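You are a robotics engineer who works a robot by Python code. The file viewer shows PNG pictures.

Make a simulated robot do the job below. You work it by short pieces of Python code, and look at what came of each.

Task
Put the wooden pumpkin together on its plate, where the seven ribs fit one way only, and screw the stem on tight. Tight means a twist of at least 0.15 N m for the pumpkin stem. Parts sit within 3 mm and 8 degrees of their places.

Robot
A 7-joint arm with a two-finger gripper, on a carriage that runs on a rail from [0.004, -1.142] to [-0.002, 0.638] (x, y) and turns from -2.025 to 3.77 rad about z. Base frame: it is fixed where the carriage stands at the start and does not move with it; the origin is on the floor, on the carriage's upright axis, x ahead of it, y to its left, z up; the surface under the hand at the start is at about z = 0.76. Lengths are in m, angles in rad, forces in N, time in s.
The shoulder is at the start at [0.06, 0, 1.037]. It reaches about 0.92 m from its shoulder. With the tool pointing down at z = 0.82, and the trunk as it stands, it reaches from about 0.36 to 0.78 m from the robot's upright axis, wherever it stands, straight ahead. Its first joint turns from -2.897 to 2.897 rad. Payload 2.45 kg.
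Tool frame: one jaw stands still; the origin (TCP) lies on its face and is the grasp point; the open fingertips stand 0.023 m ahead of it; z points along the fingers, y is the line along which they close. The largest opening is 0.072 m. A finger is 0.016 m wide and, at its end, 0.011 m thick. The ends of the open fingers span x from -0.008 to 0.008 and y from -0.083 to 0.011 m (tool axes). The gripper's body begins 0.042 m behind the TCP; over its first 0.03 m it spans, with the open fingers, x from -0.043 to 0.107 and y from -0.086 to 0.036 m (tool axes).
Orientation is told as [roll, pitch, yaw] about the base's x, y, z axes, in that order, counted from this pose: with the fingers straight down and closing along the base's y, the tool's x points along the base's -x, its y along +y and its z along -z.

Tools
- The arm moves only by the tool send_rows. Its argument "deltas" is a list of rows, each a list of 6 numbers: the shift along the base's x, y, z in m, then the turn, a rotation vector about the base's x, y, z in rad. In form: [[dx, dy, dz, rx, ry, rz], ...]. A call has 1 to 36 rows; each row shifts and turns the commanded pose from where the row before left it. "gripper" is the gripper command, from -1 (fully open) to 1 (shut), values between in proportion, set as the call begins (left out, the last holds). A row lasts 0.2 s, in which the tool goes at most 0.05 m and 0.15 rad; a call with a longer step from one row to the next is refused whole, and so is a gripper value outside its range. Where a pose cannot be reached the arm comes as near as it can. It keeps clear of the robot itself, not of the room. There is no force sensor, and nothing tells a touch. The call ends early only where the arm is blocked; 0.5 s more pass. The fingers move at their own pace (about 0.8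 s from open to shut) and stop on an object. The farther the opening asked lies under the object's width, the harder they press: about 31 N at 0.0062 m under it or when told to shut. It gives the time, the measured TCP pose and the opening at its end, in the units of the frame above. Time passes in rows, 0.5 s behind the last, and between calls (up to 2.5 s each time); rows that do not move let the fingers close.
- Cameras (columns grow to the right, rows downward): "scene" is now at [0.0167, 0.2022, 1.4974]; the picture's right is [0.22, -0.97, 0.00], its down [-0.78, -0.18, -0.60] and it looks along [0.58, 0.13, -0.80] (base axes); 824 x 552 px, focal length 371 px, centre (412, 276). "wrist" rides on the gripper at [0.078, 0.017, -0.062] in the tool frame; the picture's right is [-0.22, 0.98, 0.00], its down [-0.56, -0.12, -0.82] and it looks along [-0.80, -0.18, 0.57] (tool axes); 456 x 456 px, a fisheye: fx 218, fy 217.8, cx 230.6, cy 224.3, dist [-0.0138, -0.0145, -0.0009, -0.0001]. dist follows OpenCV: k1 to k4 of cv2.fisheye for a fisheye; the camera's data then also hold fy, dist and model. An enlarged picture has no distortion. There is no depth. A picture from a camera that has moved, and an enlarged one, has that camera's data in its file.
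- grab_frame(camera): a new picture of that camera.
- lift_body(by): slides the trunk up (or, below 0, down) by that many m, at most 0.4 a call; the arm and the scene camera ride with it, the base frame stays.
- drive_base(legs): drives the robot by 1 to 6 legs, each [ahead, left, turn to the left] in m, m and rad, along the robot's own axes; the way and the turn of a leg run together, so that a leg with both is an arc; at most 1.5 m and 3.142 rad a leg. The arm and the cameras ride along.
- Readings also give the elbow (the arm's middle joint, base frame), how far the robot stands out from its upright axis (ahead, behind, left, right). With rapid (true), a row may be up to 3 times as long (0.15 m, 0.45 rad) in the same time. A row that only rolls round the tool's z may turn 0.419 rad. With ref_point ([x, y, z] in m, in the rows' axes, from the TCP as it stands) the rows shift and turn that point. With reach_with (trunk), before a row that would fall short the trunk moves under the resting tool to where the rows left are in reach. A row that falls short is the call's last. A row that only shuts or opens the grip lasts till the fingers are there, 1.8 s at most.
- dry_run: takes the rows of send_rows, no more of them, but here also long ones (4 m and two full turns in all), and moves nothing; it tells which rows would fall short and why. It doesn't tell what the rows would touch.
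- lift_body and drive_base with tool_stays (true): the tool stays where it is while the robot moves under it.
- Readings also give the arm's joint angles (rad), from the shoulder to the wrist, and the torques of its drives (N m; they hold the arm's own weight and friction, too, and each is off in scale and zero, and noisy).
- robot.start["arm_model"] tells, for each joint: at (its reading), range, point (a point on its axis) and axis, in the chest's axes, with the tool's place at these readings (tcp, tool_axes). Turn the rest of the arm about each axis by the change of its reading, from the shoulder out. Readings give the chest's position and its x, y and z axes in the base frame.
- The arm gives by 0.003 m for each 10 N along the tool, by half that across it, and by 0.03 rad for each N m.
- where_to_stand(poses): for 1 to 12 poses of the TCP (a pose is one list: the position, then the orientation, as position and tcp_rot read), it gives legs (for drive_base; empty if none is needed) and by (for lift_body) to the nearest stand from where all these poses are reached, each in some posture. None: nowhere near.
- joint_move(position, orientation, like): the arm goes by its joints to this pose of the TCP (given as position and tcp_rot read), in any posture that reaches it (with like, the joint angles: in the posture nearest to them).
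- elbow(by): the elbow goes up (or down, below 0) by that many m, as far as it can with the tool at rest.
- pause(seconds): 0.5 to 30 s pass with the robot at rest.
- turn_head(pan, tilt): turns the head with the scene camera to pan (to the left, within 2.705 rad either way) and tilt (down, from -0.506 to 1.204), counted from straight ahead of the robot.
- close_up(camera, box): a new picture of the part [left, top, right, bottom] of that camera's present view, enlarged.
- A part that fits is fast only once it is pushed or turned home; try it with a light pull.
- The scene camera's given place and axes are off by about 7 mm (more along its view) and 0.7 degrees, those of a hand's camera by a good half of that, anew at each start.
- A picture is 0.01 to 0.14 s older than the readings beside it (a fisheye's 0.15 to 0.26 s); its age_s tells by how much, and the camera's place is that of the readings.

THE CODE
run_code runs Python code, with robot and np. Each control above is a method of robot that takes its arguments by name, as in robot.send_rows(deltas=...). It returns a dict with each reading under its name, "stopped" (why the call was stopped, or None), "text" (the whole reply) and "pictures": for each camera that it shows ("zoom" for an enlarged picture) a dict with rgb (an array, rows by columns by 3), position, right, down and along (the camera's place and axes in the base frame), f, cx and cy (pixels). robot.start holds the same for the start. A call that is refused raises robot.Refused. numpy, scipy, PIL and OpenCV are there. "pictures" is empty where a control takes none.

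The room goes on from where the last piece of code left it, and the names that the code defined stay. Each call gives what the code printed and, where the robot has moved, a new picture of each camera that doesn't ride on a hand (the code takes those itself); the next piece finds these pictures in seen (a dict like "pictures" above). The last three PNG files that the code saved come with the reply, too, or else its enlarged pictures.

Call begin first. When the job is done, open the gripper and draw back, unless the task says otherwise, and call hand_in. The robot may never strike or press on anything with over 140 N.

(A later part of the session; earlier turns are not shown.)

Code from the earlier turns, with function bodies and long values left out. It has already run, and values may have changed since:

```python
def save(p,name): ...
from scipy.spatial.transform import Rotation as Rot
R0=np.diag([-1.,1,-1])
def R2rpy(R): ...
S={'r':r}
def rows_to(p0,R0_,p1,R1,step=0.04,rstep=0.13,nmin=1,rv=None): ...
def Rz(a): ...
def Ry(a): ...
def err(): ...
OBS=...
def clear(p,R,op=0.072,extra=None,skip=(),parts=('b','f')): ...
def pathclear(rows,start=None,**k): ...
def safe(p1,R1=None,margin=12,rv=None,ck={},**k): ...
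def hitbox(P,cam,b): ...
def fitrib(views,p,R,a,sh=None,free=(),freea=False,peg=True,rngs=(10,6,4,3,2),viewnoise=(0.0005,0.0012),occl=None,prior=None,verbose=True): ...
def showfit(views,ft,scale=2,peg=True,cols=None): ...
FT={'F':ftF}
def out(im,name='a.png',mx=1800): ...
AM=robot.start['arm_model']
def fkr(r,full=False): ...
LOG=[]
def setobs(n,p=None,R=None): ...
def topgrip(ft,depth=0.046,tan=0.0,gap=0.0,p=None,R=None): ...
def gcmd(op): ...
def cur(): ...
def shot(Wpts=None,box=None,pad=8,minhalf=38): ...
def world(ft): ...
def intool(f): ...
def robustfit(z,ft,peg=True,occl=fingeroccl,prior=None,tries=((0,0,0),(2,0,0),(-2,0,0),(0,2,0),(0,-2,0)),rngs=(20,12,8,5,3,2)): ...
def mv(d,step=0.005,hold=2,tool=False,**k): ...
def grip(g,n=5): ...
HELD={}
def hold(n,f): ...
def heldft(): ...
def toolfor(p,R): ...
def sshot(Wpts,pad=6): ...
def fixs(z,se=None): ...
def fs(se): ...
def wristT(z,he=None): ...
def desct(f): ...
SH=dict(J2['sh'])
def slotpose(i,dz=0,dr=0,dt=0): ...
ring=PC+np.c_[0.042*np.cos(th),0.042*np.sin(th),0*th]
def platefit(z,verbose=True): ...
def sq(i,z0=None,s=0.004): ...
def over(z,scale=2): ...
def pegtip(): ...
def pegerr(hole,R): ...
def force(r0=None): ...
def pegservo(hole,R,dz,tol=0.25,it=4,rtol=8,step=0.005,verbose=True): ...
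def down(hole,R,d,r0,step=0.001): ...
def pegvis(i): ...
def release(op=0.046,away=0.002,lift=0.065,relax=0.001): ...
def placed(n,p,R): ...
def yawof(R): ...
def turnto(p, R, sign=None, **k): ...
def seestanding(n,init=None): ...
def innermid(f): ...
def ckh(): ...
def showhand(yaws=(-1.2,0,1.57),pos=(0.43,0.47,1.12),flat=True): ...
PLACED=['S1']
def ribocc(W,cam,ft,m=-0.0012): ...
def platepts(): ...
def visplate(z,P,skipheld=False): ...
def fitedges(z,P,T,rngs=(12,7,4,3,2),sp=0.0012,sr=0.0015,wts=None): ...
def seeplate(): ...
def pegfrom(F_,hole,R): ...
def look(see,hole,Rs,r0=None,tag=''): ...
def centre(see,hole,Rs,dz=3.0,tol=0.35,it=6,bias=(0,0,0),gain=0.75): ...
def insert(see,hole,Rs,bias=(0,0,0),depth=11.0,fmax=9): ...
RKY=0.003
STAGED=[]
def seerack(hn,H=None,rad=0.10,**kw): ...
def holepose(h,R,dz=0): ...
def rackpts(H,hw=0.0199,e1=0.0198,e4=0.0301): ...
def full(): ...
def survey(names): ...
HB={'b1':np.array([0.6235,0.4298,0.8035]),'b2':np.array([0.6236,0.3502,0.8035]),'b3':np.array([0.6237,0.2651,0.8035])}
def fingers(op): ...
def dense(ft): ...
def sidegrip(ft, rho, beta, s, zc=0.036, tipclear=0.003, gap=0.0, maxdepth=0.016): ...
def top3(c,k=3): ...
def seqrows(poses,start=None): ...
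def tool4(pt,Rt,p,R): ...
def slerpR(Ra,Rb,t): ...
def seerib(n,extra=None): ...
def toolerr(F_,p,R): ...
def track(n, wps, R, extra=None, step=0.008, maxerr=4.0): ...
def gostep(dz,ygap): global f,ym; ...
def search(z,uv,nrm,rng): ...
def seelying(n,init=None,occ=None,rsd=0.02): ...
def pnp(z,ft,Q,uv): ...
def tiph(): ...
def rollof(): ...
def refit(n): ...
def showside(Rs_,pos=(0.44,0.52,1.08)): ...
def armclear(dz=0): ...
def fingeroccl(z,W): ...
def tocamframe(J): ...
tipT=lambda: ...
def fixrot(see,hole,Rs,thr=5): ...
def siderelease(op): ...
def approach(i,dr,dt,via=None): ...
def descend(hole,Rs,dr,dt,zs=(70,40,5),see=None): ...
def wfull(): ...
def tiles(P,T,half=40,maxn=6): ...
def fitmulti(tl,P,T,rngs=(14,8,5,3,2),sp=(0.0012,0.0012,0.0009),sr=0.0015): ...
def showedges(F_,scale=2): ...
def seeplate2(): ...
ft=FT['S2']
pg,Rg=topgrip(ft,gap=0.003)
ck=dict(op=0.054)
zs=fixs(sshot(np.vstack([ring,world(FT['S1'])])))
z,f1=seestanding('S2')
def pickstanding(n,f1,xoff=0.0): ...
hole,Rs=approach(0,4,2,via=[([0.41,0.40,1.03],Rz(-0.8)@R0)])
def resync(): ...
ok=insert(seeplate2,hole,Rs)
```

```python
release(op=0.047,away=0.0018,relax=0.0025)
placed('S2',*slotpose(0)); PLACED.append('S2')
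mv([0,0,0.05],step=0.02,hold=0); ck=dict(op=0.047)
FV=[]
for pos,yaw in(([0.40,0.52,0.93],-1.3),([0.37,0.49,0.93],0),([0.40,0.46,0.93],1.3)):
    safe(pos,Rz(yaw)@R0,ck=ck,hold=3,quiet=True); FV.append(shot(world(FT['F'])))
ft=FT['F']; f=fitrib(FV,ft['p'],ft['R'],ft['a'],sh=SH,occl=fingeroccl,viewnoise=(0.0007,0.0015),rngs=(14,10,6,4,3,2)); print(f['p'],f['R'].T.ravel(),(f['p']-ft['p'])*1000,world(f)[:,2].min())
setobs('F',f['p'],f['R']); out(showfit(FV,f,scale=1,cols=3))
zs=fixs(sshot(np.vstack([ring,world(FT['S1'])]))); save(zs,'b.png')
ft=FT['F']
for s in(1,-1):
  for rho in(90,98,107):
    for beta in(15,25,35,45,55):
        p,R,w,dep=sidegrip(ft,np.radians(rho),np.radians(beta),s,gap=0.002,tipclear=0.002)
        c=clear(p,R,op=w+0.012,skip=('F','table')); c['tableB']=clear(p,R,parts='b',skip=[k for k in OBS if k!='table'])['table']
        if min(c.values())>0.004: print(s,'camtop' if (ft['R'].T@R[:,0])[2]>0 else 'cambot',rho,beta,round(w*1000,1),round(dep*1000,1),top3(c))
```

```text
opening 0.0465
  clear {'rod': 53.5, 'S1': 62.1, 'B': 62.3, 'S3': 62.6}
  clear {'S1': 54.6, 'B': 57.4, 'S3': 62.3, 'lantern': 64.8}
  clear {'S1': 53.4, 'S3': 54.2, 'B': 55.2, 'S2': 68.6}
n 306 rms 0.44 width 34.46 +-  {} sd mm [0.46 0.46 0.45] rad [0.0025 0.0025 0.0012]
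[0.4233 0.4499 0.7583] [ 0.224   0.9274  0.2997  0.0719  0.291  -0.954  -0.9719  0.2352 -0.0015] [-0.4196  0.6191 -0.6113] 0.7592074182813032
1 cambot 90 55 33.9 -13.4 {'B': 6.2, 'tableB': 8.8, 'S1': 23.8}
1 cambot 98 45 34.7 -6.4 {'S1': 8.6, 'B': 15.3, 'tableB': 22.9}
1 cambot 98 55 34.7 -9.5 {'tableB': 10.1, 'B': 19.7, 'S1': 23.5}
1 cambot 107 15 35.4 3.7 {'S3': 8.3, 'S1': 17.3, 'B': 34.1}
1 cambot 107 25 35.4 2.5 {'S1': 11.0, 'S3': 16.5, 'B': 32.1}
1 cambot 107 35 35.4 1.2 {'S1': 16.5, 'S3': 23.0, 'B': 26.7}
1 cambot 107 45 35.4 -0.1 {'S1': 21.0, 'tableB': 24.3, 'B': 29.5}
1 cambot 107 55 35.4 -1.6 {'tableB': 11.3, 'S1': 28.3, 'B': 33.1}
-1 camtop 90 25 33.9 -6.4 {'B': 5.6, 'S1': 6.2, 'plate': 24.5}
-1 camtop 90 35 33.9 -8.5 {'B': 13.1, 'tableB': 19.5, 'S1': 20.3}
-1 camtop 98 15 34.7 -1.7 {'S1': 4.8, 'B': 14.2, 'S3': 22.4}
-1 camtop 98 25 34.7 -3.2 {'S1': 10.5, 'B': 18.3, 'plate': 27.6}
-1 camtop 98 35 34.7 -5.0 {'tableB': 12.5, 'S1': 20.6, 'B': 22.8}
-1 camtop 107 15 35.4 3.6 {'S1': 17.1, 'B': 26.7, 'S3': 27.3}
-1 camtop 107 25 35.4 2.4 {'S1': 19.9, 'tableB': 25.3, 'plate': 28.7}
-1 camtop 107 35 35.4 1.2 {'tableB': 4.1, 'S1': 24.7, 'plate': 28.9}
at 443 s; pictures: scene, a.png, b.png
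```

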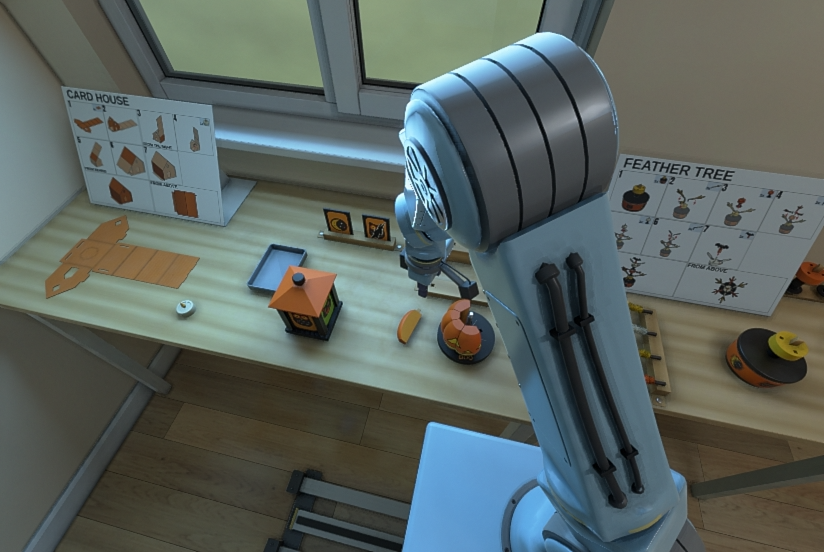

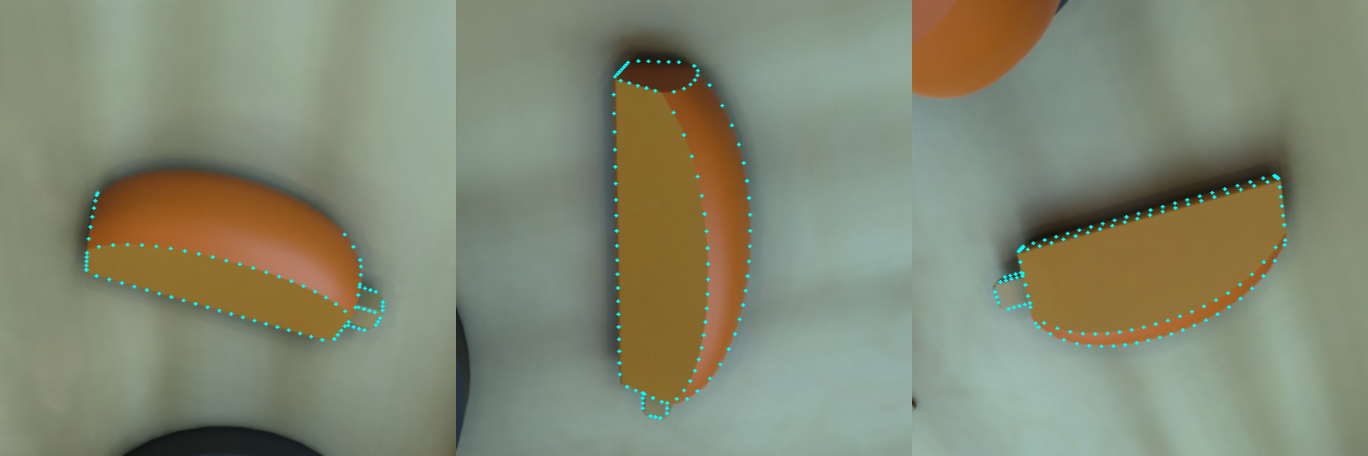

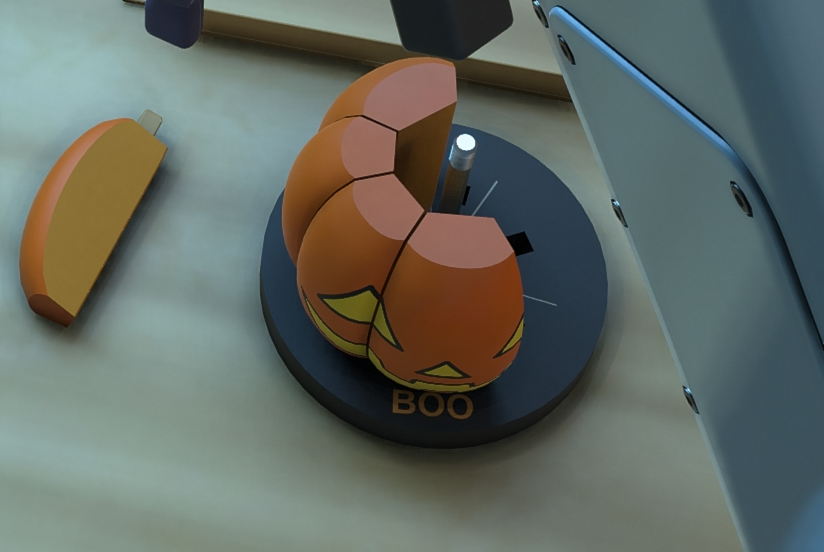

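```python
def seelying(n,init=None,occ=None,rsd=0.03):
    ft=FT[n]; D=dense(ft); z=shot(world(init or ft),pad=12)
    pr=lambda p,R,a,s:np.r_[Rot.from_matrix(R@ft['R'].T).as_rotvec()/rsd]
    f=robustfit(z,init or ft,peg=True,occl=(lambda z,W:fingeroccl(z,W)|hitbox(W,np.array(z['position']),OBS[occ])) if occ else fingeroccl,prior=pr,rngs=(24,16,10,6,3,2),tries=((0,0,0),(2,0,2),(-2,0,-2),(0,2,0),(0,-2,0),(2,0,-2),(-2,0,2)))
    m=np.array([.04,0,.036]); pt,Rt_=intool(f); Pt=D@Rt_.T+pt
    print('  rib shift',np.round((f['p']+f['R']@m-ft['p']-ft['R']@m)*1000,1),'rot',np.round(Rot.from_matrix(ft['R'].T@f['R']).as_rotvec()*1000),'tool y range',np.round([Pt[:,1].min()*1000,Pt[:,1].max()*1000],1),'tip h',tiph())
    S['z']=z; return f,Pt[:,1].max()
pF,RF,wF,dep=sidegrip(FT['F'],np.radians(106),np.radians(18),-1,gap=0.004,tipclear=0.002); print(pF,R2rpy(RF),wF,dep)
ck=dict(op=0.05)
print(robot.dry_run(deltas=seqrows([(pF+[0,0,0.14],RF),(pF,RF)]))['text'])
print(pathclear(rows_to(pF+[0,0,0.14],RF,pF+[0,0,0.01],RF,step=0.01),start=(pF+[0,0,0.14],RF),skip=('F',),**ck))
safe(pF+[0,0,0.14],RF,gripper=gcmd(0.05),ck=ck,quiet=True)
safe(pF+[0,0,0.045],RF,ck=ck,step=0.015,hold=3); armclear(-0.045)
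f,ym=seelying('F'); out(showfit([S['z']],f))
```

```text
[0.3957 0.5163 0.7877] [ 0.0265 -0.3155 -0.2456] 0.03529411838136282 0.002363000171393056
every row is in reach
{'table': 12.3, 'S1': 18.8, 'plate': 28.1, 'B': 28.2}
  clear {'S1': 55.7, 'S3': 57.5, 'B': 62.1, 'lantern': 75.4}
  clear {'F': 20.4, 'S1': 29.9, 'B': 37.2, 'S3': 39.3}
t 447.6 p [0.3957, 0.5159, 0.8318] rpy [0.027, -0.318, -0.242] op 0.05 q [-1.375, 0.892, -0.667, 2.103, 1.037, 0.281, 0.04] stop None
  err mm,rad [ 0.0161 -0.4297 -0.9051] [-0.0001 -0.0025  0.0038]
elbow [0.1488 0.5162 1.2688] wrist [0.3389 0.5238 1.0035] {'lantern': 75.6, 'S1': 97.1, 'B': 99.5}
score (62, 77) rms 0.45
  rib shift [ 0.1 -1.   0.2] rot [ 4.  1. -0.] tool y range [-40.3  -4.8] tip h 45.2
at 448 s; pictures: scene, a.png
```

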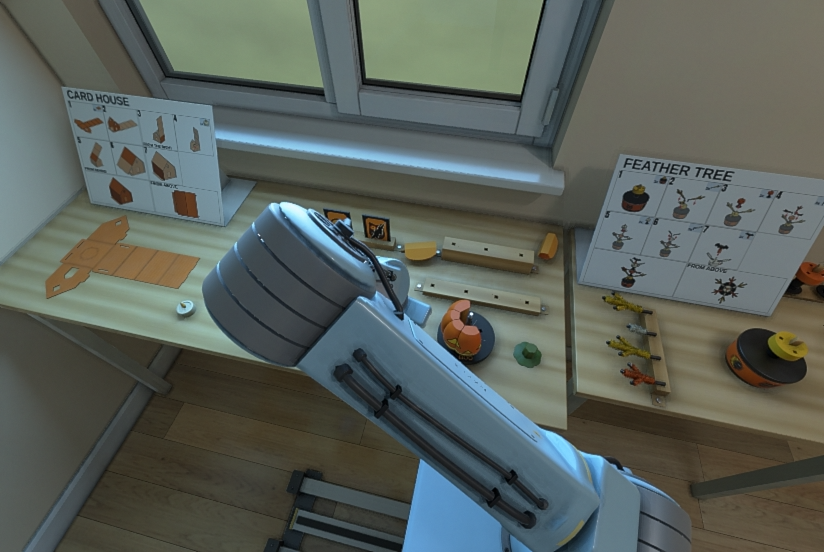

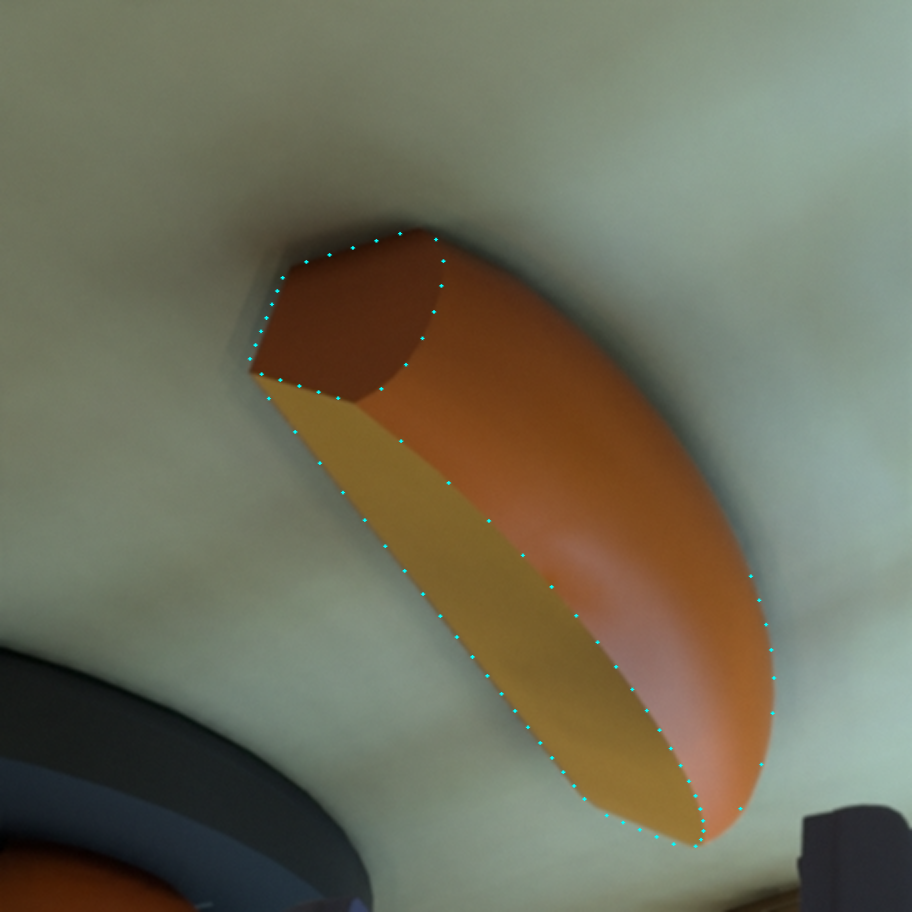

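```python
def lowerto(n,f,hfinal=1.8,ygap=0.003):
    mv([0,0,-(tiph()-9)/1000],step=0.008,hold=3)
    f,ym=seelying(n,f); mv([0,ym+ygap,0],tool=True,hold=0); mv([0,0,-0.002],step=0.002,hold=1); r0=S['r']
    for k in range(7):
        h=tiph()
        if h<hfinal+0.4: break
        mv([0,0,-min(0.0025,(h-hfinal)/1000)],step=0.0012,hold=1); F=force(r0); print('  tip',tiph(),F)
        if F[2]<-3.5: mv([0,0,0.003],hold=1); break
    mv([0,0,0],hold=1); f,ym=seelying(n,f); return f,ym,r0
def closeon(n,f,ym,w):
    mv([0,ym+0.0005,0],tool=True,hold=1); grip(gcmd(w+0.004),2); grip(gcmd(w-0.003),2); grip(1.0,3)
    z=shot(world(f),pad=12); g=robustfit(z,f,rngs=(24,16,10,6,3,2)); hold(n,g); Pt=dense(g)@HELD['Rt'].T+HELD['pt']; print(Pt.min(0)*1000,Pt.max(0)*1000,'roll',rollof(),'tip',tiph())
    out(showfit([z],g))
f,ym,r0=lowerto('F',f)
out(showfit([S['z']],f),'b.png')
if -0.006<ym<0: closeon('F',f,ym,wF)
```

```text
score (53, 70) rms 0.32
  rib shift [-0.2 -1.2 -0.6] rot [-4. -7.  6.] tool y range [-40.3  -4.9] tip h 8.4
  tip 4.5 [-0.2 -0.6  1.2]
  tip 1.6 [-0.7 -1.4  1.6]
score (54, 69) rms 0.36
  rib shift [ 1.1 -1.2 -0.4] rot [-1. -2.  6.] tool y range [-38.9  -3.6] tip h 2.3
opening 0.0386
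opening 0.0344
opening 0.034
score (49, 64) rms 0.31
[-39.5364 -34.7588  -1.8613] [40.3354  0.6351 41.1955] roll -74.57081309463422 tip 2.2
at 456 s; pictures: scene, b.png, a.png
```

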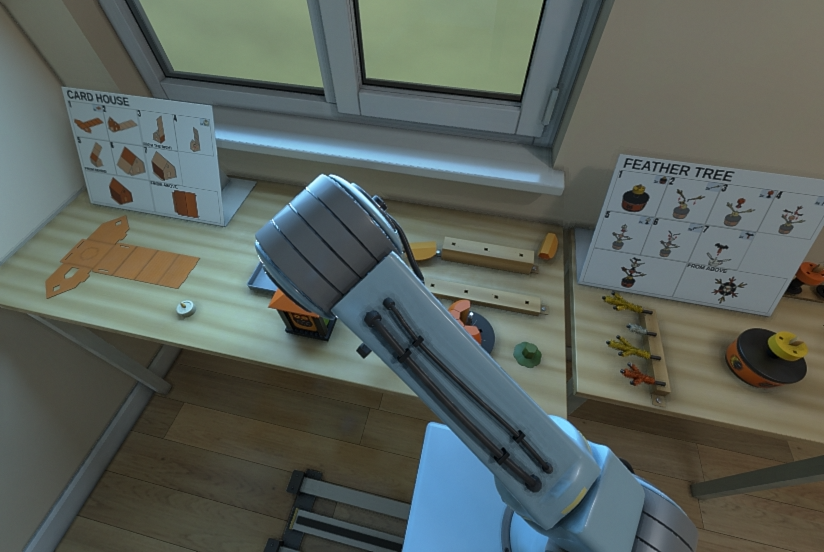

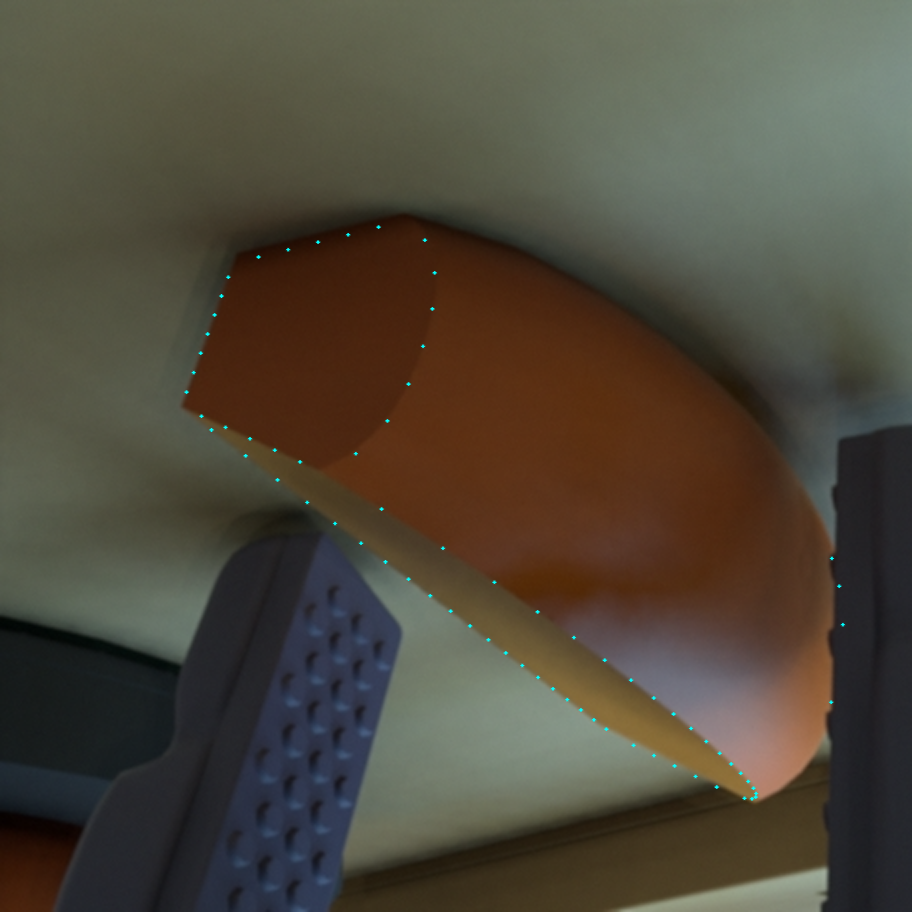

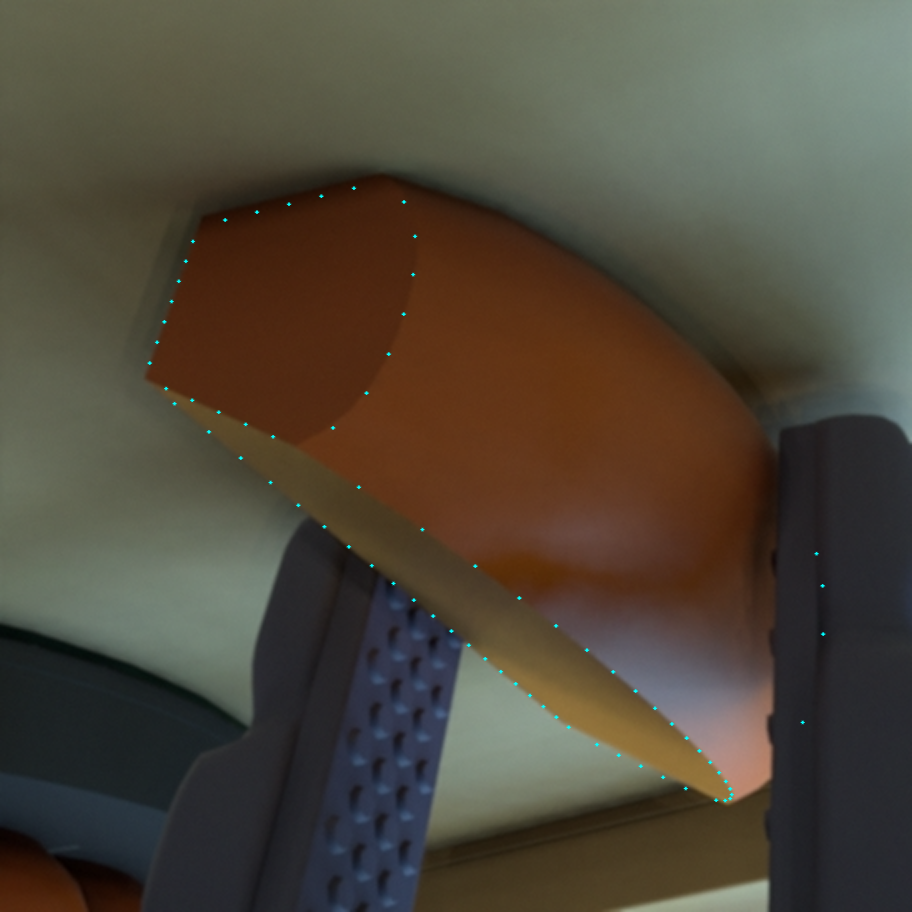

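```python
mv([0,0,0.012],step=0.004,hold=2); print(S['r']['opening']); z1,g1=refit('F')
mv([0,0,0.13],step=0.02,hold=2); print(S['r']['opening']); z2,g2=refit('F')
out(np.hstack([showfit([z1],g1),showfit([z2],g2)]))
print(cur()[0])
```

```text
0.034
score (48, 63) rms 0.37
moved [1. 1. 0.]
roll -74.60815082860337
0.034
score (49, 64) rms 0.42
moved [-0. -1. -0.]
roll -74.61037590663216
[0.3952 0.5114 0.9308]
at 460 s; pictures: scene, a.png
```

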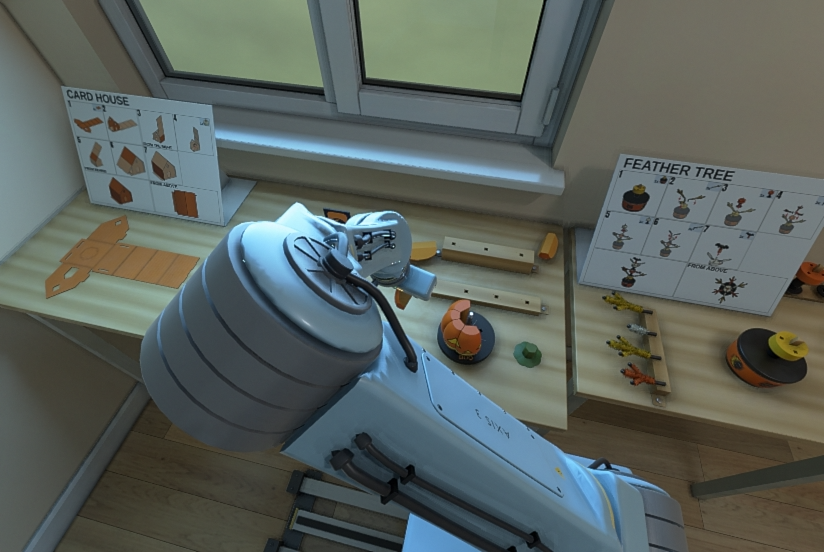

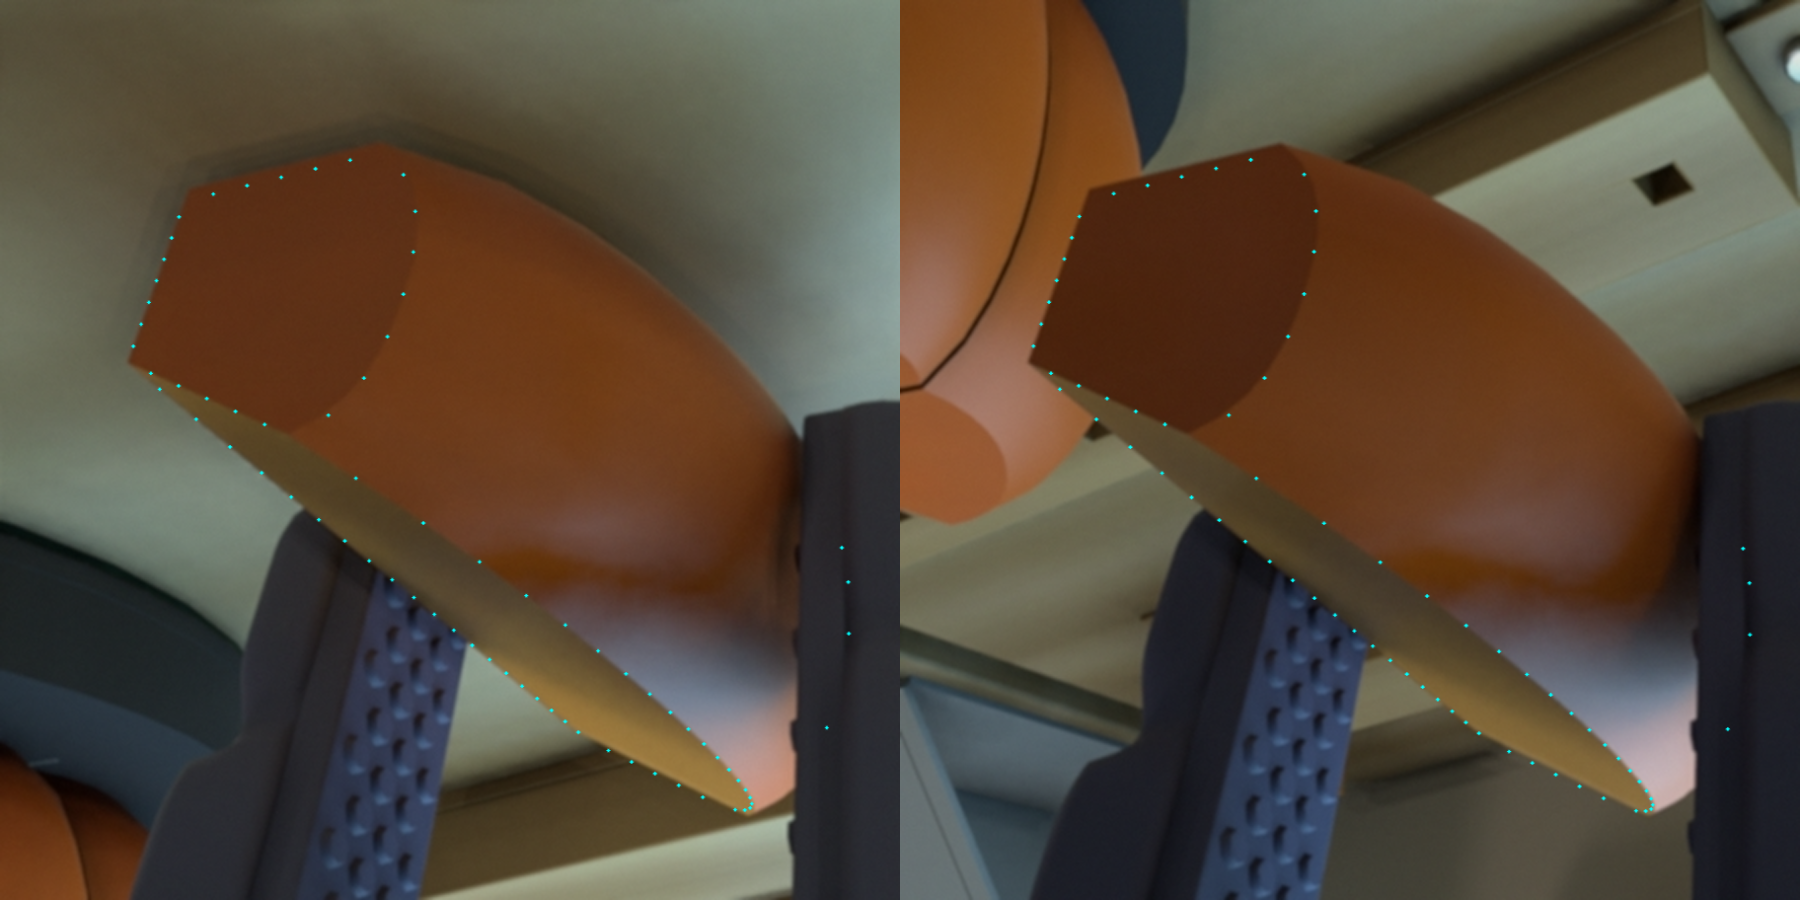

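```python
print(FT['F']['a'],FT['F']['sh'],SH)
J=showside([Ry(0.75)@Rz(a)@R0 for a in (0.7,1.57,2.4)])
```

```text
0.3007225272539659 {'H': np.float64(0.07702771128790944), 'ri': np.float64(0.022992240633235395), 'c0': np.float64(0.040741816819395024), 'c1': np.float64(0.0362360092475715), 'c2': np.float64(0.051175996560979896), 'c3': np.float64(0.0005256817839759975), 'c4': np.float64(0.006194730416107645), 'k': np.float64(0.08939426315875798), 'px': np.float64(0.032574611475113965), 'ps': np.float64(0.003932415268840942), 'pl': np.float64(0.011043093508214995), 'g': np.float64(0.0009226143754246887), 'k2': np.float64(0.05948624284448382), 'da': np.float64(0.007006716763948436)} {'H': np.float64(0.07702771128790944), 'ri': np.float64(0.022992240633235395), 'c0': np.float64(0.040741816819395024), 'c1': np.float64(0.0362360092475715), 'c2': np.float64(0.051175996560979896), 'c3': np.float64(0.0005256817839759975), 'c4': np.float64(0.006194730416107645), 'k': np.float64(0.08939426315875798), 'px': np.float64(0.032574611475113965), 'ps': np.float64(0.003932415268840942), 'pl': np.float64(0.011043093508214995), 'g': np.float64(0.0009226143754246887), 'k2': np.float64(0.05948624284448382), 'da': np.float64(0.007006716763948436)}
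  clear {'S1': 76.3, 'S3': 80.1, 'B': 82.6, 'lantern': 90.2}
  clear {'lantern': 142.9, 'wall': 192.0, 'S1': 196.5, 'S3': 196.7}
  clear {'lantern': 144.5, 'wall': 192.0, 'S3': 201.3, 'S1': 204.5}
score (49, 64) rms 0.33
moved [ 4. -4. -5.]
roll -74.92928645545034
inner top [ 38.6947 -32.7088  11.1141] inner bottom [-34.6334 -32.7333  34.6993] peg tip [-45.9942 -22.4877  35.4543] rot mrad [ 1720.0251  -227.1439 -2359.9274]
n [63, 66, 54, 57] rms 0.49 {} sd [0.73 0.5  0.79] [2.  1.5 1.9] 
 se [-1.1541  4.3035  2.2182 -8.0555  1.0255  1.7988] dh [ 0.1575 -0.0655 -0.371  -0.6359 -1.2791  0.5416]
inner top [ 38.9599 -32.7933  10.5918] inner bottom [-34.2619 -33.2746  34.5002] peg tip [-45.6755 -23.0935  35.3284] rot mrad [ 1714.0598  -218.8605 -2360.7453]
[-0.4691 -0.0654 -0.6358  0.1612 -0.2467  0.8198  0.2315  0.371   0.0694]
roll -74.95360794432794 0.034
at 466 s; pictures: scene, a.png
```

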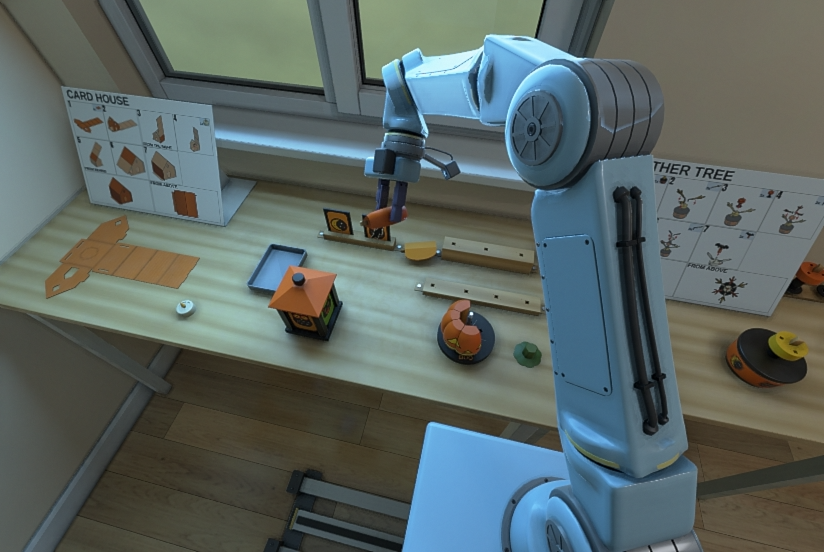

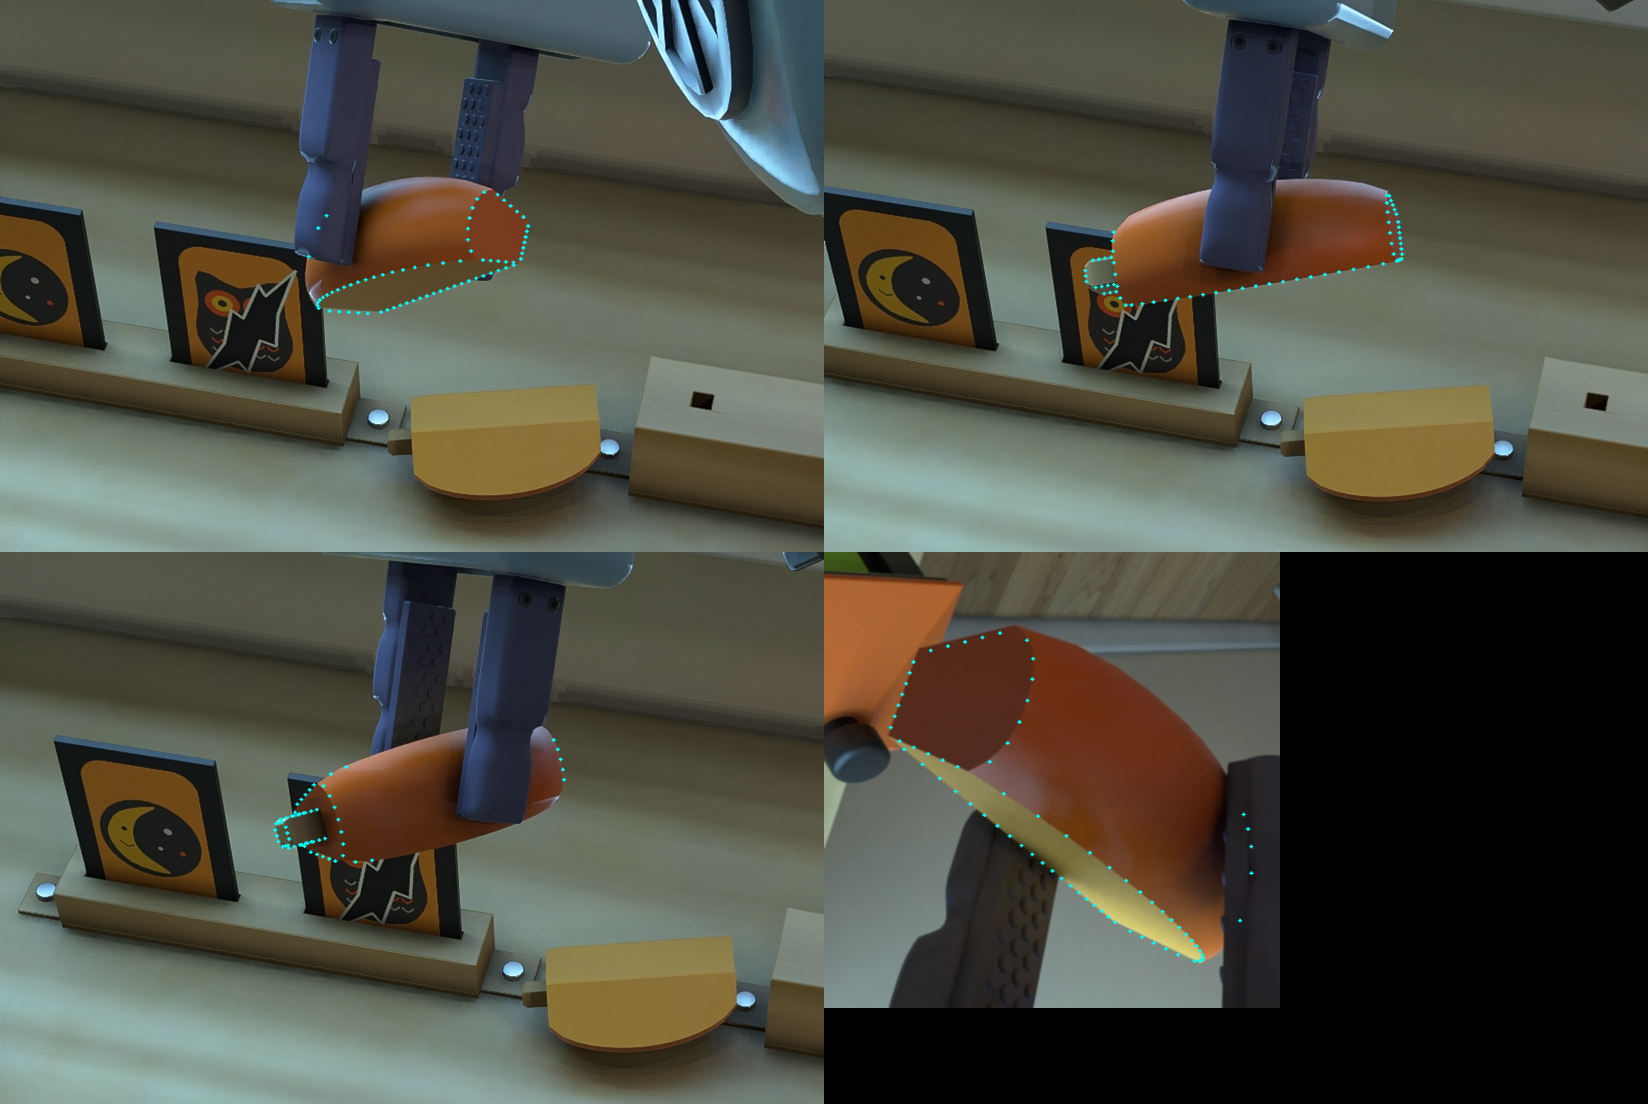

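```python
HELD['pt'],HELD['Rt']=tocamframe(J)
hole=HB['b2']; Rs=Rz(RKY-np.pi/2)
pi_,Ri_=toolfor(*holepose(hole,Rs,0.019)); p0_,R0_=toolfor(*holepose(hole,Rs,0.0))
print(pi_,Ri_,R2rpy(Ri_)); print(top3(clear(p0_,R0_,op=0.05),5))
safe([0.55,0.36,1.03],Rz(1.57)@R0,ck=ckh(),quiet=True)
print(S['r']['joint angles'])
pc,Rc=S['cmd']; rows=rows_to(pc,Rc,pi_+[0,0,0.14],Ri_); print(pathclear(rows,**ckh())); 
print(robot.dry_run(deltas=rows+[[0,0,-0.04,0,0,0]]*4)['text'])
```

```text
[0.6104 0.3231 0.8663] [[ 0.2988  0.2625  0.9175]
 [ 0.086  -0.9649  0.248 ]
 [ 0.9504  0.0048 -0.3109]] [ 0.0155  1.2546 -2.8613]
{'rackB': 28.5, 'S2': 43.2, 'S3': 43.5, 'rackF': 47.3, 'rod': 47.7}
  clear {'lantern': 160.3, 'sill': 163.2, 'S3': 167.7, 'S1': 184.7}
[-0.424, 0.52, -0.133, 1.693, -0.209, 1.091, -1.613]
{'sill': 109.5, 'rackB': 147.8, 'rod': 160.6, 'S3': 161.4}
every row is in reach
at 468 s; pictures: scene
```

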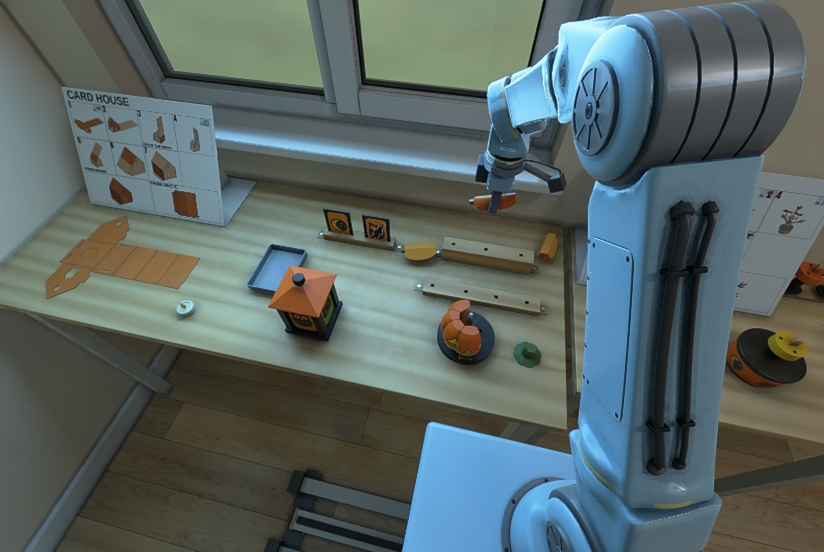

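```python
safe(pi_+[0,0,0.14],Ri_,rstep=0.1,ck=ckh(),hold=2)
print(S['r']['joint angles']); armclear(0); armclear(-0.16); z,g_=refit('F') if False else (None,None)
```

```text
clear {'sill': 109.5, 'rackB': 147.8, 'rod': 160.6, 'S3': 161.4}
t 473.3 p [0.6088, 0.3224, 1.0044] rpy [0.039, 1.252, -2.841] op 0.0337 q [-1.107, 1.119, -1.29, 2.244, 0.017, -1.388, -1.595] stop None
  err mm,rad [-1.6453 -0.6589 -1.8591] [-0.0078  0.0004 -0.0021]
[-1.107, 1.119, -1.29, 2.244, 0.017, -1.388, -1.595]
elbow [0.2598 0.507  1.2052] wrist [0.4433 0.2789 1.061 ] {'rod': 159.4, 'S2': 169.1, 'S3': 171.2}
elbow [0.2598 0.507  1.2052] wrist [0.4433 0.2789 1.061 ] {'rod': 14.0, 'S2': 25.4, 'S3': 28.7}
at 473 s; pictures: scene
```

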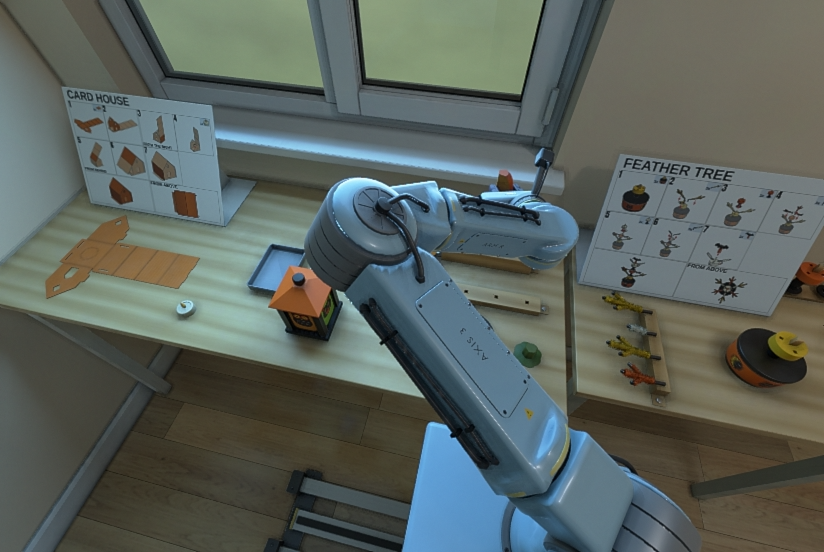

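```python
print(AM['range'])
r=robot.elbow(by=0.2); S['r']=r; print(r['text'][:400]); print(r['joint angles']); armclear(-0.16)
mv([0,0,0],hold=2); mv([0,0,-0.001],hold=2); print(err())
```

```text
[[-2.86234, 2.86234], [-1.46608, 2.05949], [-2.56563, 2.56563], [0.03491, 2.56563], [-2.86234, 2.86234], [-2.86234, 2.86234], [-3.00197, 3.00197]]
time_s: 475.8
position: [0.609, 0.3226, 1.0041]
tcp_rot: [0.039, 1.252, -2.842]
opening: 0.0337
joint angles: [-0.422, 0.595, -0.248, 2.243, 0.192, -1.107, -2.674]
joint torques: [2.36, -19.11, -1.78, -4.44, 0.26, -0.74, 0.02]
elbow: [0.3012, 0.2905, 1.3527]
out of reach, approached as far as the arm can: row 1
trunk travel left (down, up): [-0.52, 0.07]
robot x, y, heading: [-0.0008, 0.1932, -0.0
[-0.422, 0.595, -0.248, 2.243, 0.192, -1.107, -2.674]
elbow [0.3003 0.2901 1.3538] wrist [0.4435 0.2793 1.0606] {'stem': 42.0, 'S2': 42.0, 'rod': 42.1}
(array([-1.3453, -0.9589, -1.2591]), array([-0.0063,  0.0009, -0.0033]))
at 477 s; pictures: scene
```

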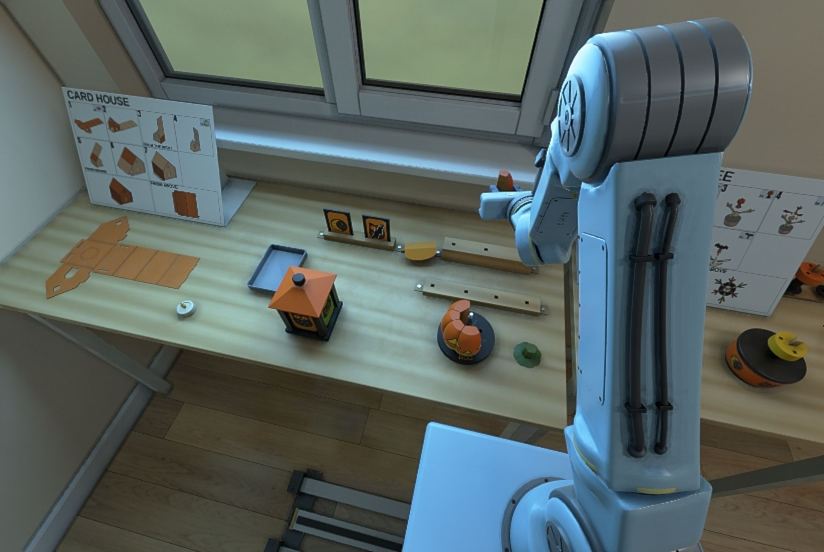

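```python
safe(pi_+[0,0,0.06],Ri_,ck=ckh(),step=0.025,hold=1,quiet=True); armclear(-0.08)
safe(pi_+[0,0,0.012],Ri_,ck=ckh(),margin=8,step=0.015,hold=2,quiet=True); armclear(-0.03)
see=seerack('b2',HB,rad=0.12,e1=0.0247,e4=0.030)
e,er=look(see,hole,Rs); 
z=shot(world(heldft())); g_=robustfit(z,heldft(),rngs=(16,10,6,3,2)); print('rib moved',np.round((intool(g_)[0]-HELD['pt'])*1000,1),np.round(Rot.from_matrix(intool(g_)[1]@HELD['Rt'].T).as_rotvec()*1000))
out(np.hstack([showedges(S['F']),showfit([z],heldft())]))
```

```text
clear {'rackB': 67.8, 'S3': 95.1, 'rod': 95.5, 'sill': 102.0}
elbow [0.3561 0.3045 1.2959] wrist [0.4435 0.2801 0.9823] {'rod': 42.0, 'S2': 42.4, 'stem': 43.7}
  clear {'rackB': 19.8, 'S3': 59.8, 'rod': 63.1, 'table': 64.0}
elbow [0.3853 0.3123 1.254 ] wrist [0.4433 0.2795 0.9344] {'rod': 43.1, 'S2': 43.6, 'stem': 45.5}
 peg r,t,z [ 0.13 -3.25 17.4 ] rot [-8.1  0.9 -3.1] good 79/87 F None dz -0.8
score (50, 64) rms 0.31
rib moved [ 0.1  0.5 -0.1] [-3. -1. -2.]
at 480 s; pictures: scene, a.png
```

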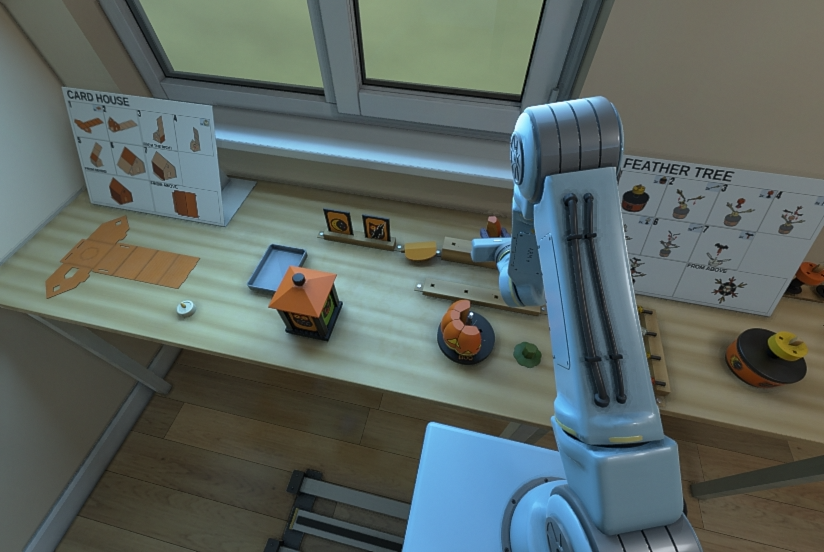

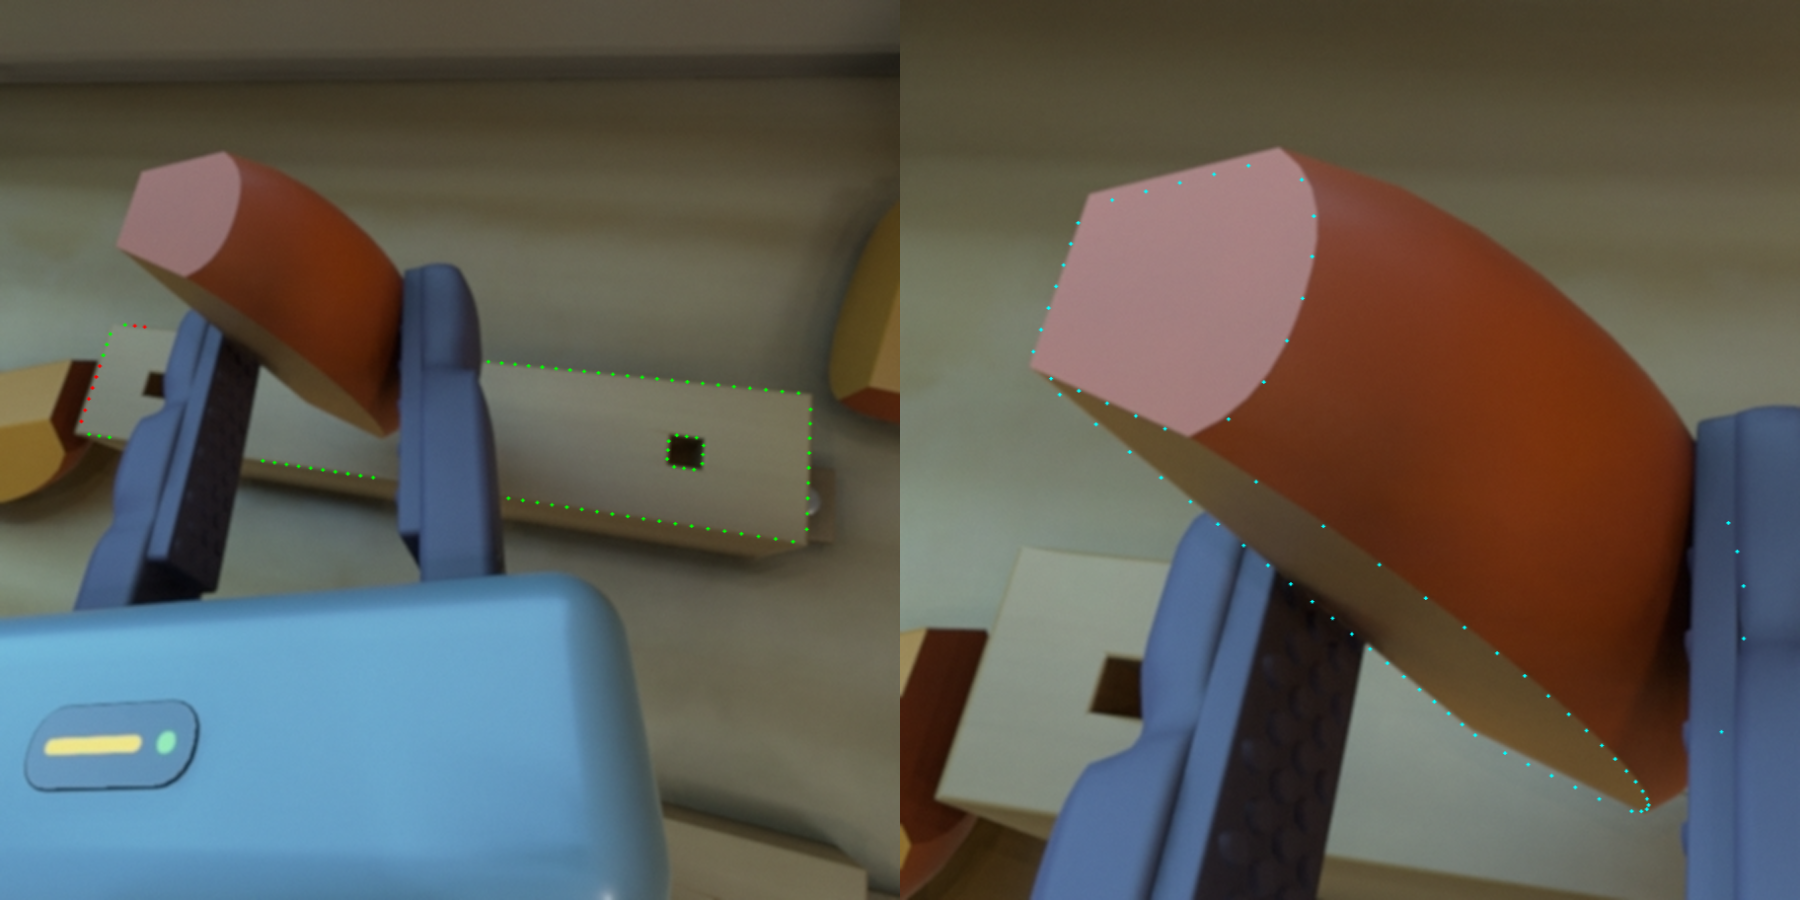

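```python
mv([-e[0]/1000*0.9,-e[1]/1000*0.9,-(e[2]-7)/1000],step=0.005,hold=1)
fixrot(see,hole,Rs)
print(centre(see,hole,Rs))
ok=insert(see,hole,Rs,fmax=6); print(ok)
out(showedges(S['F']))
```

```text
r peg r,t,z [-0.21 -1.36  7.32] rot [-8.5  2.  -4.6] good 93/98 F None dz -2.1
c peg r,t,z [ 0.65 -1.59  5.89] rot [ 2.  -4.4  1.2] good 81/96 F None dz -2.2
c peg r,t,z [-0.76 -0.15  4.67] rot [ 3.3 -6.1  4.9] good 93/98 F None dz -1.8
c peg r,t,z [-0.16  0.35  3.74] rot [ 2.3 -4.   4.6] good 96/101 F None dz -2.0
c peg r,t,z [0.2  0.35 2.75] rot [ 2.2 -4.1  4.5] good 95/101 F None dz -1.4
True
i peg r,t,z [0.2  0.36 2.72] rot [ 2.3 -4.1  4.5] good 96/101 F None dz -1.4
i peg r,t,z [0.16 0.32 1.66] rot [ 1.8 -6.2  4.9] good 93/101 F [0. 0. 0.] dz -1.5
i peg r,t,z [ 0.    0.01 -0.24] rot [ 0.4 -4.6  4.8] good 105/106 F [-0.   0.5  0.2] dz -1.4
i peg r,t,z [ 0.25 -0.23 -3.1 ] rot [ 2.5 -4.2  5.8] good 102/105 F [-0.   0.2  0.3] dz -2.1
i peg r,t,z [ 0.24 -0.29 -5.86] rot [ 2.8 -1.4  5.7] good 103/106 F [ 0.9 -0.7  0.6] dz -2.1
i peg r,t,z [ 0.2 -0.3 -9.5] rot [ 1.7 -3.   4.8] good 103/107 F [-0.3 -0.2  0.9] dz -2.5
i peg r,t,z [ 0.2  -0.14 -9.98] rot [ 4.5 -8.1  4.5] good 103/108 F [-0.8 -0.5 -3.1] dz -0.2
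i peg r,t,z [ 0.19 -0.1  -9.99] rot [ 6.8 -9.1  4.6] good 107/108 F [-2.1 -0.4 -8. ] dz 0.1
seated 1.4
True
at 489 s; pictures: scene, a.png
```

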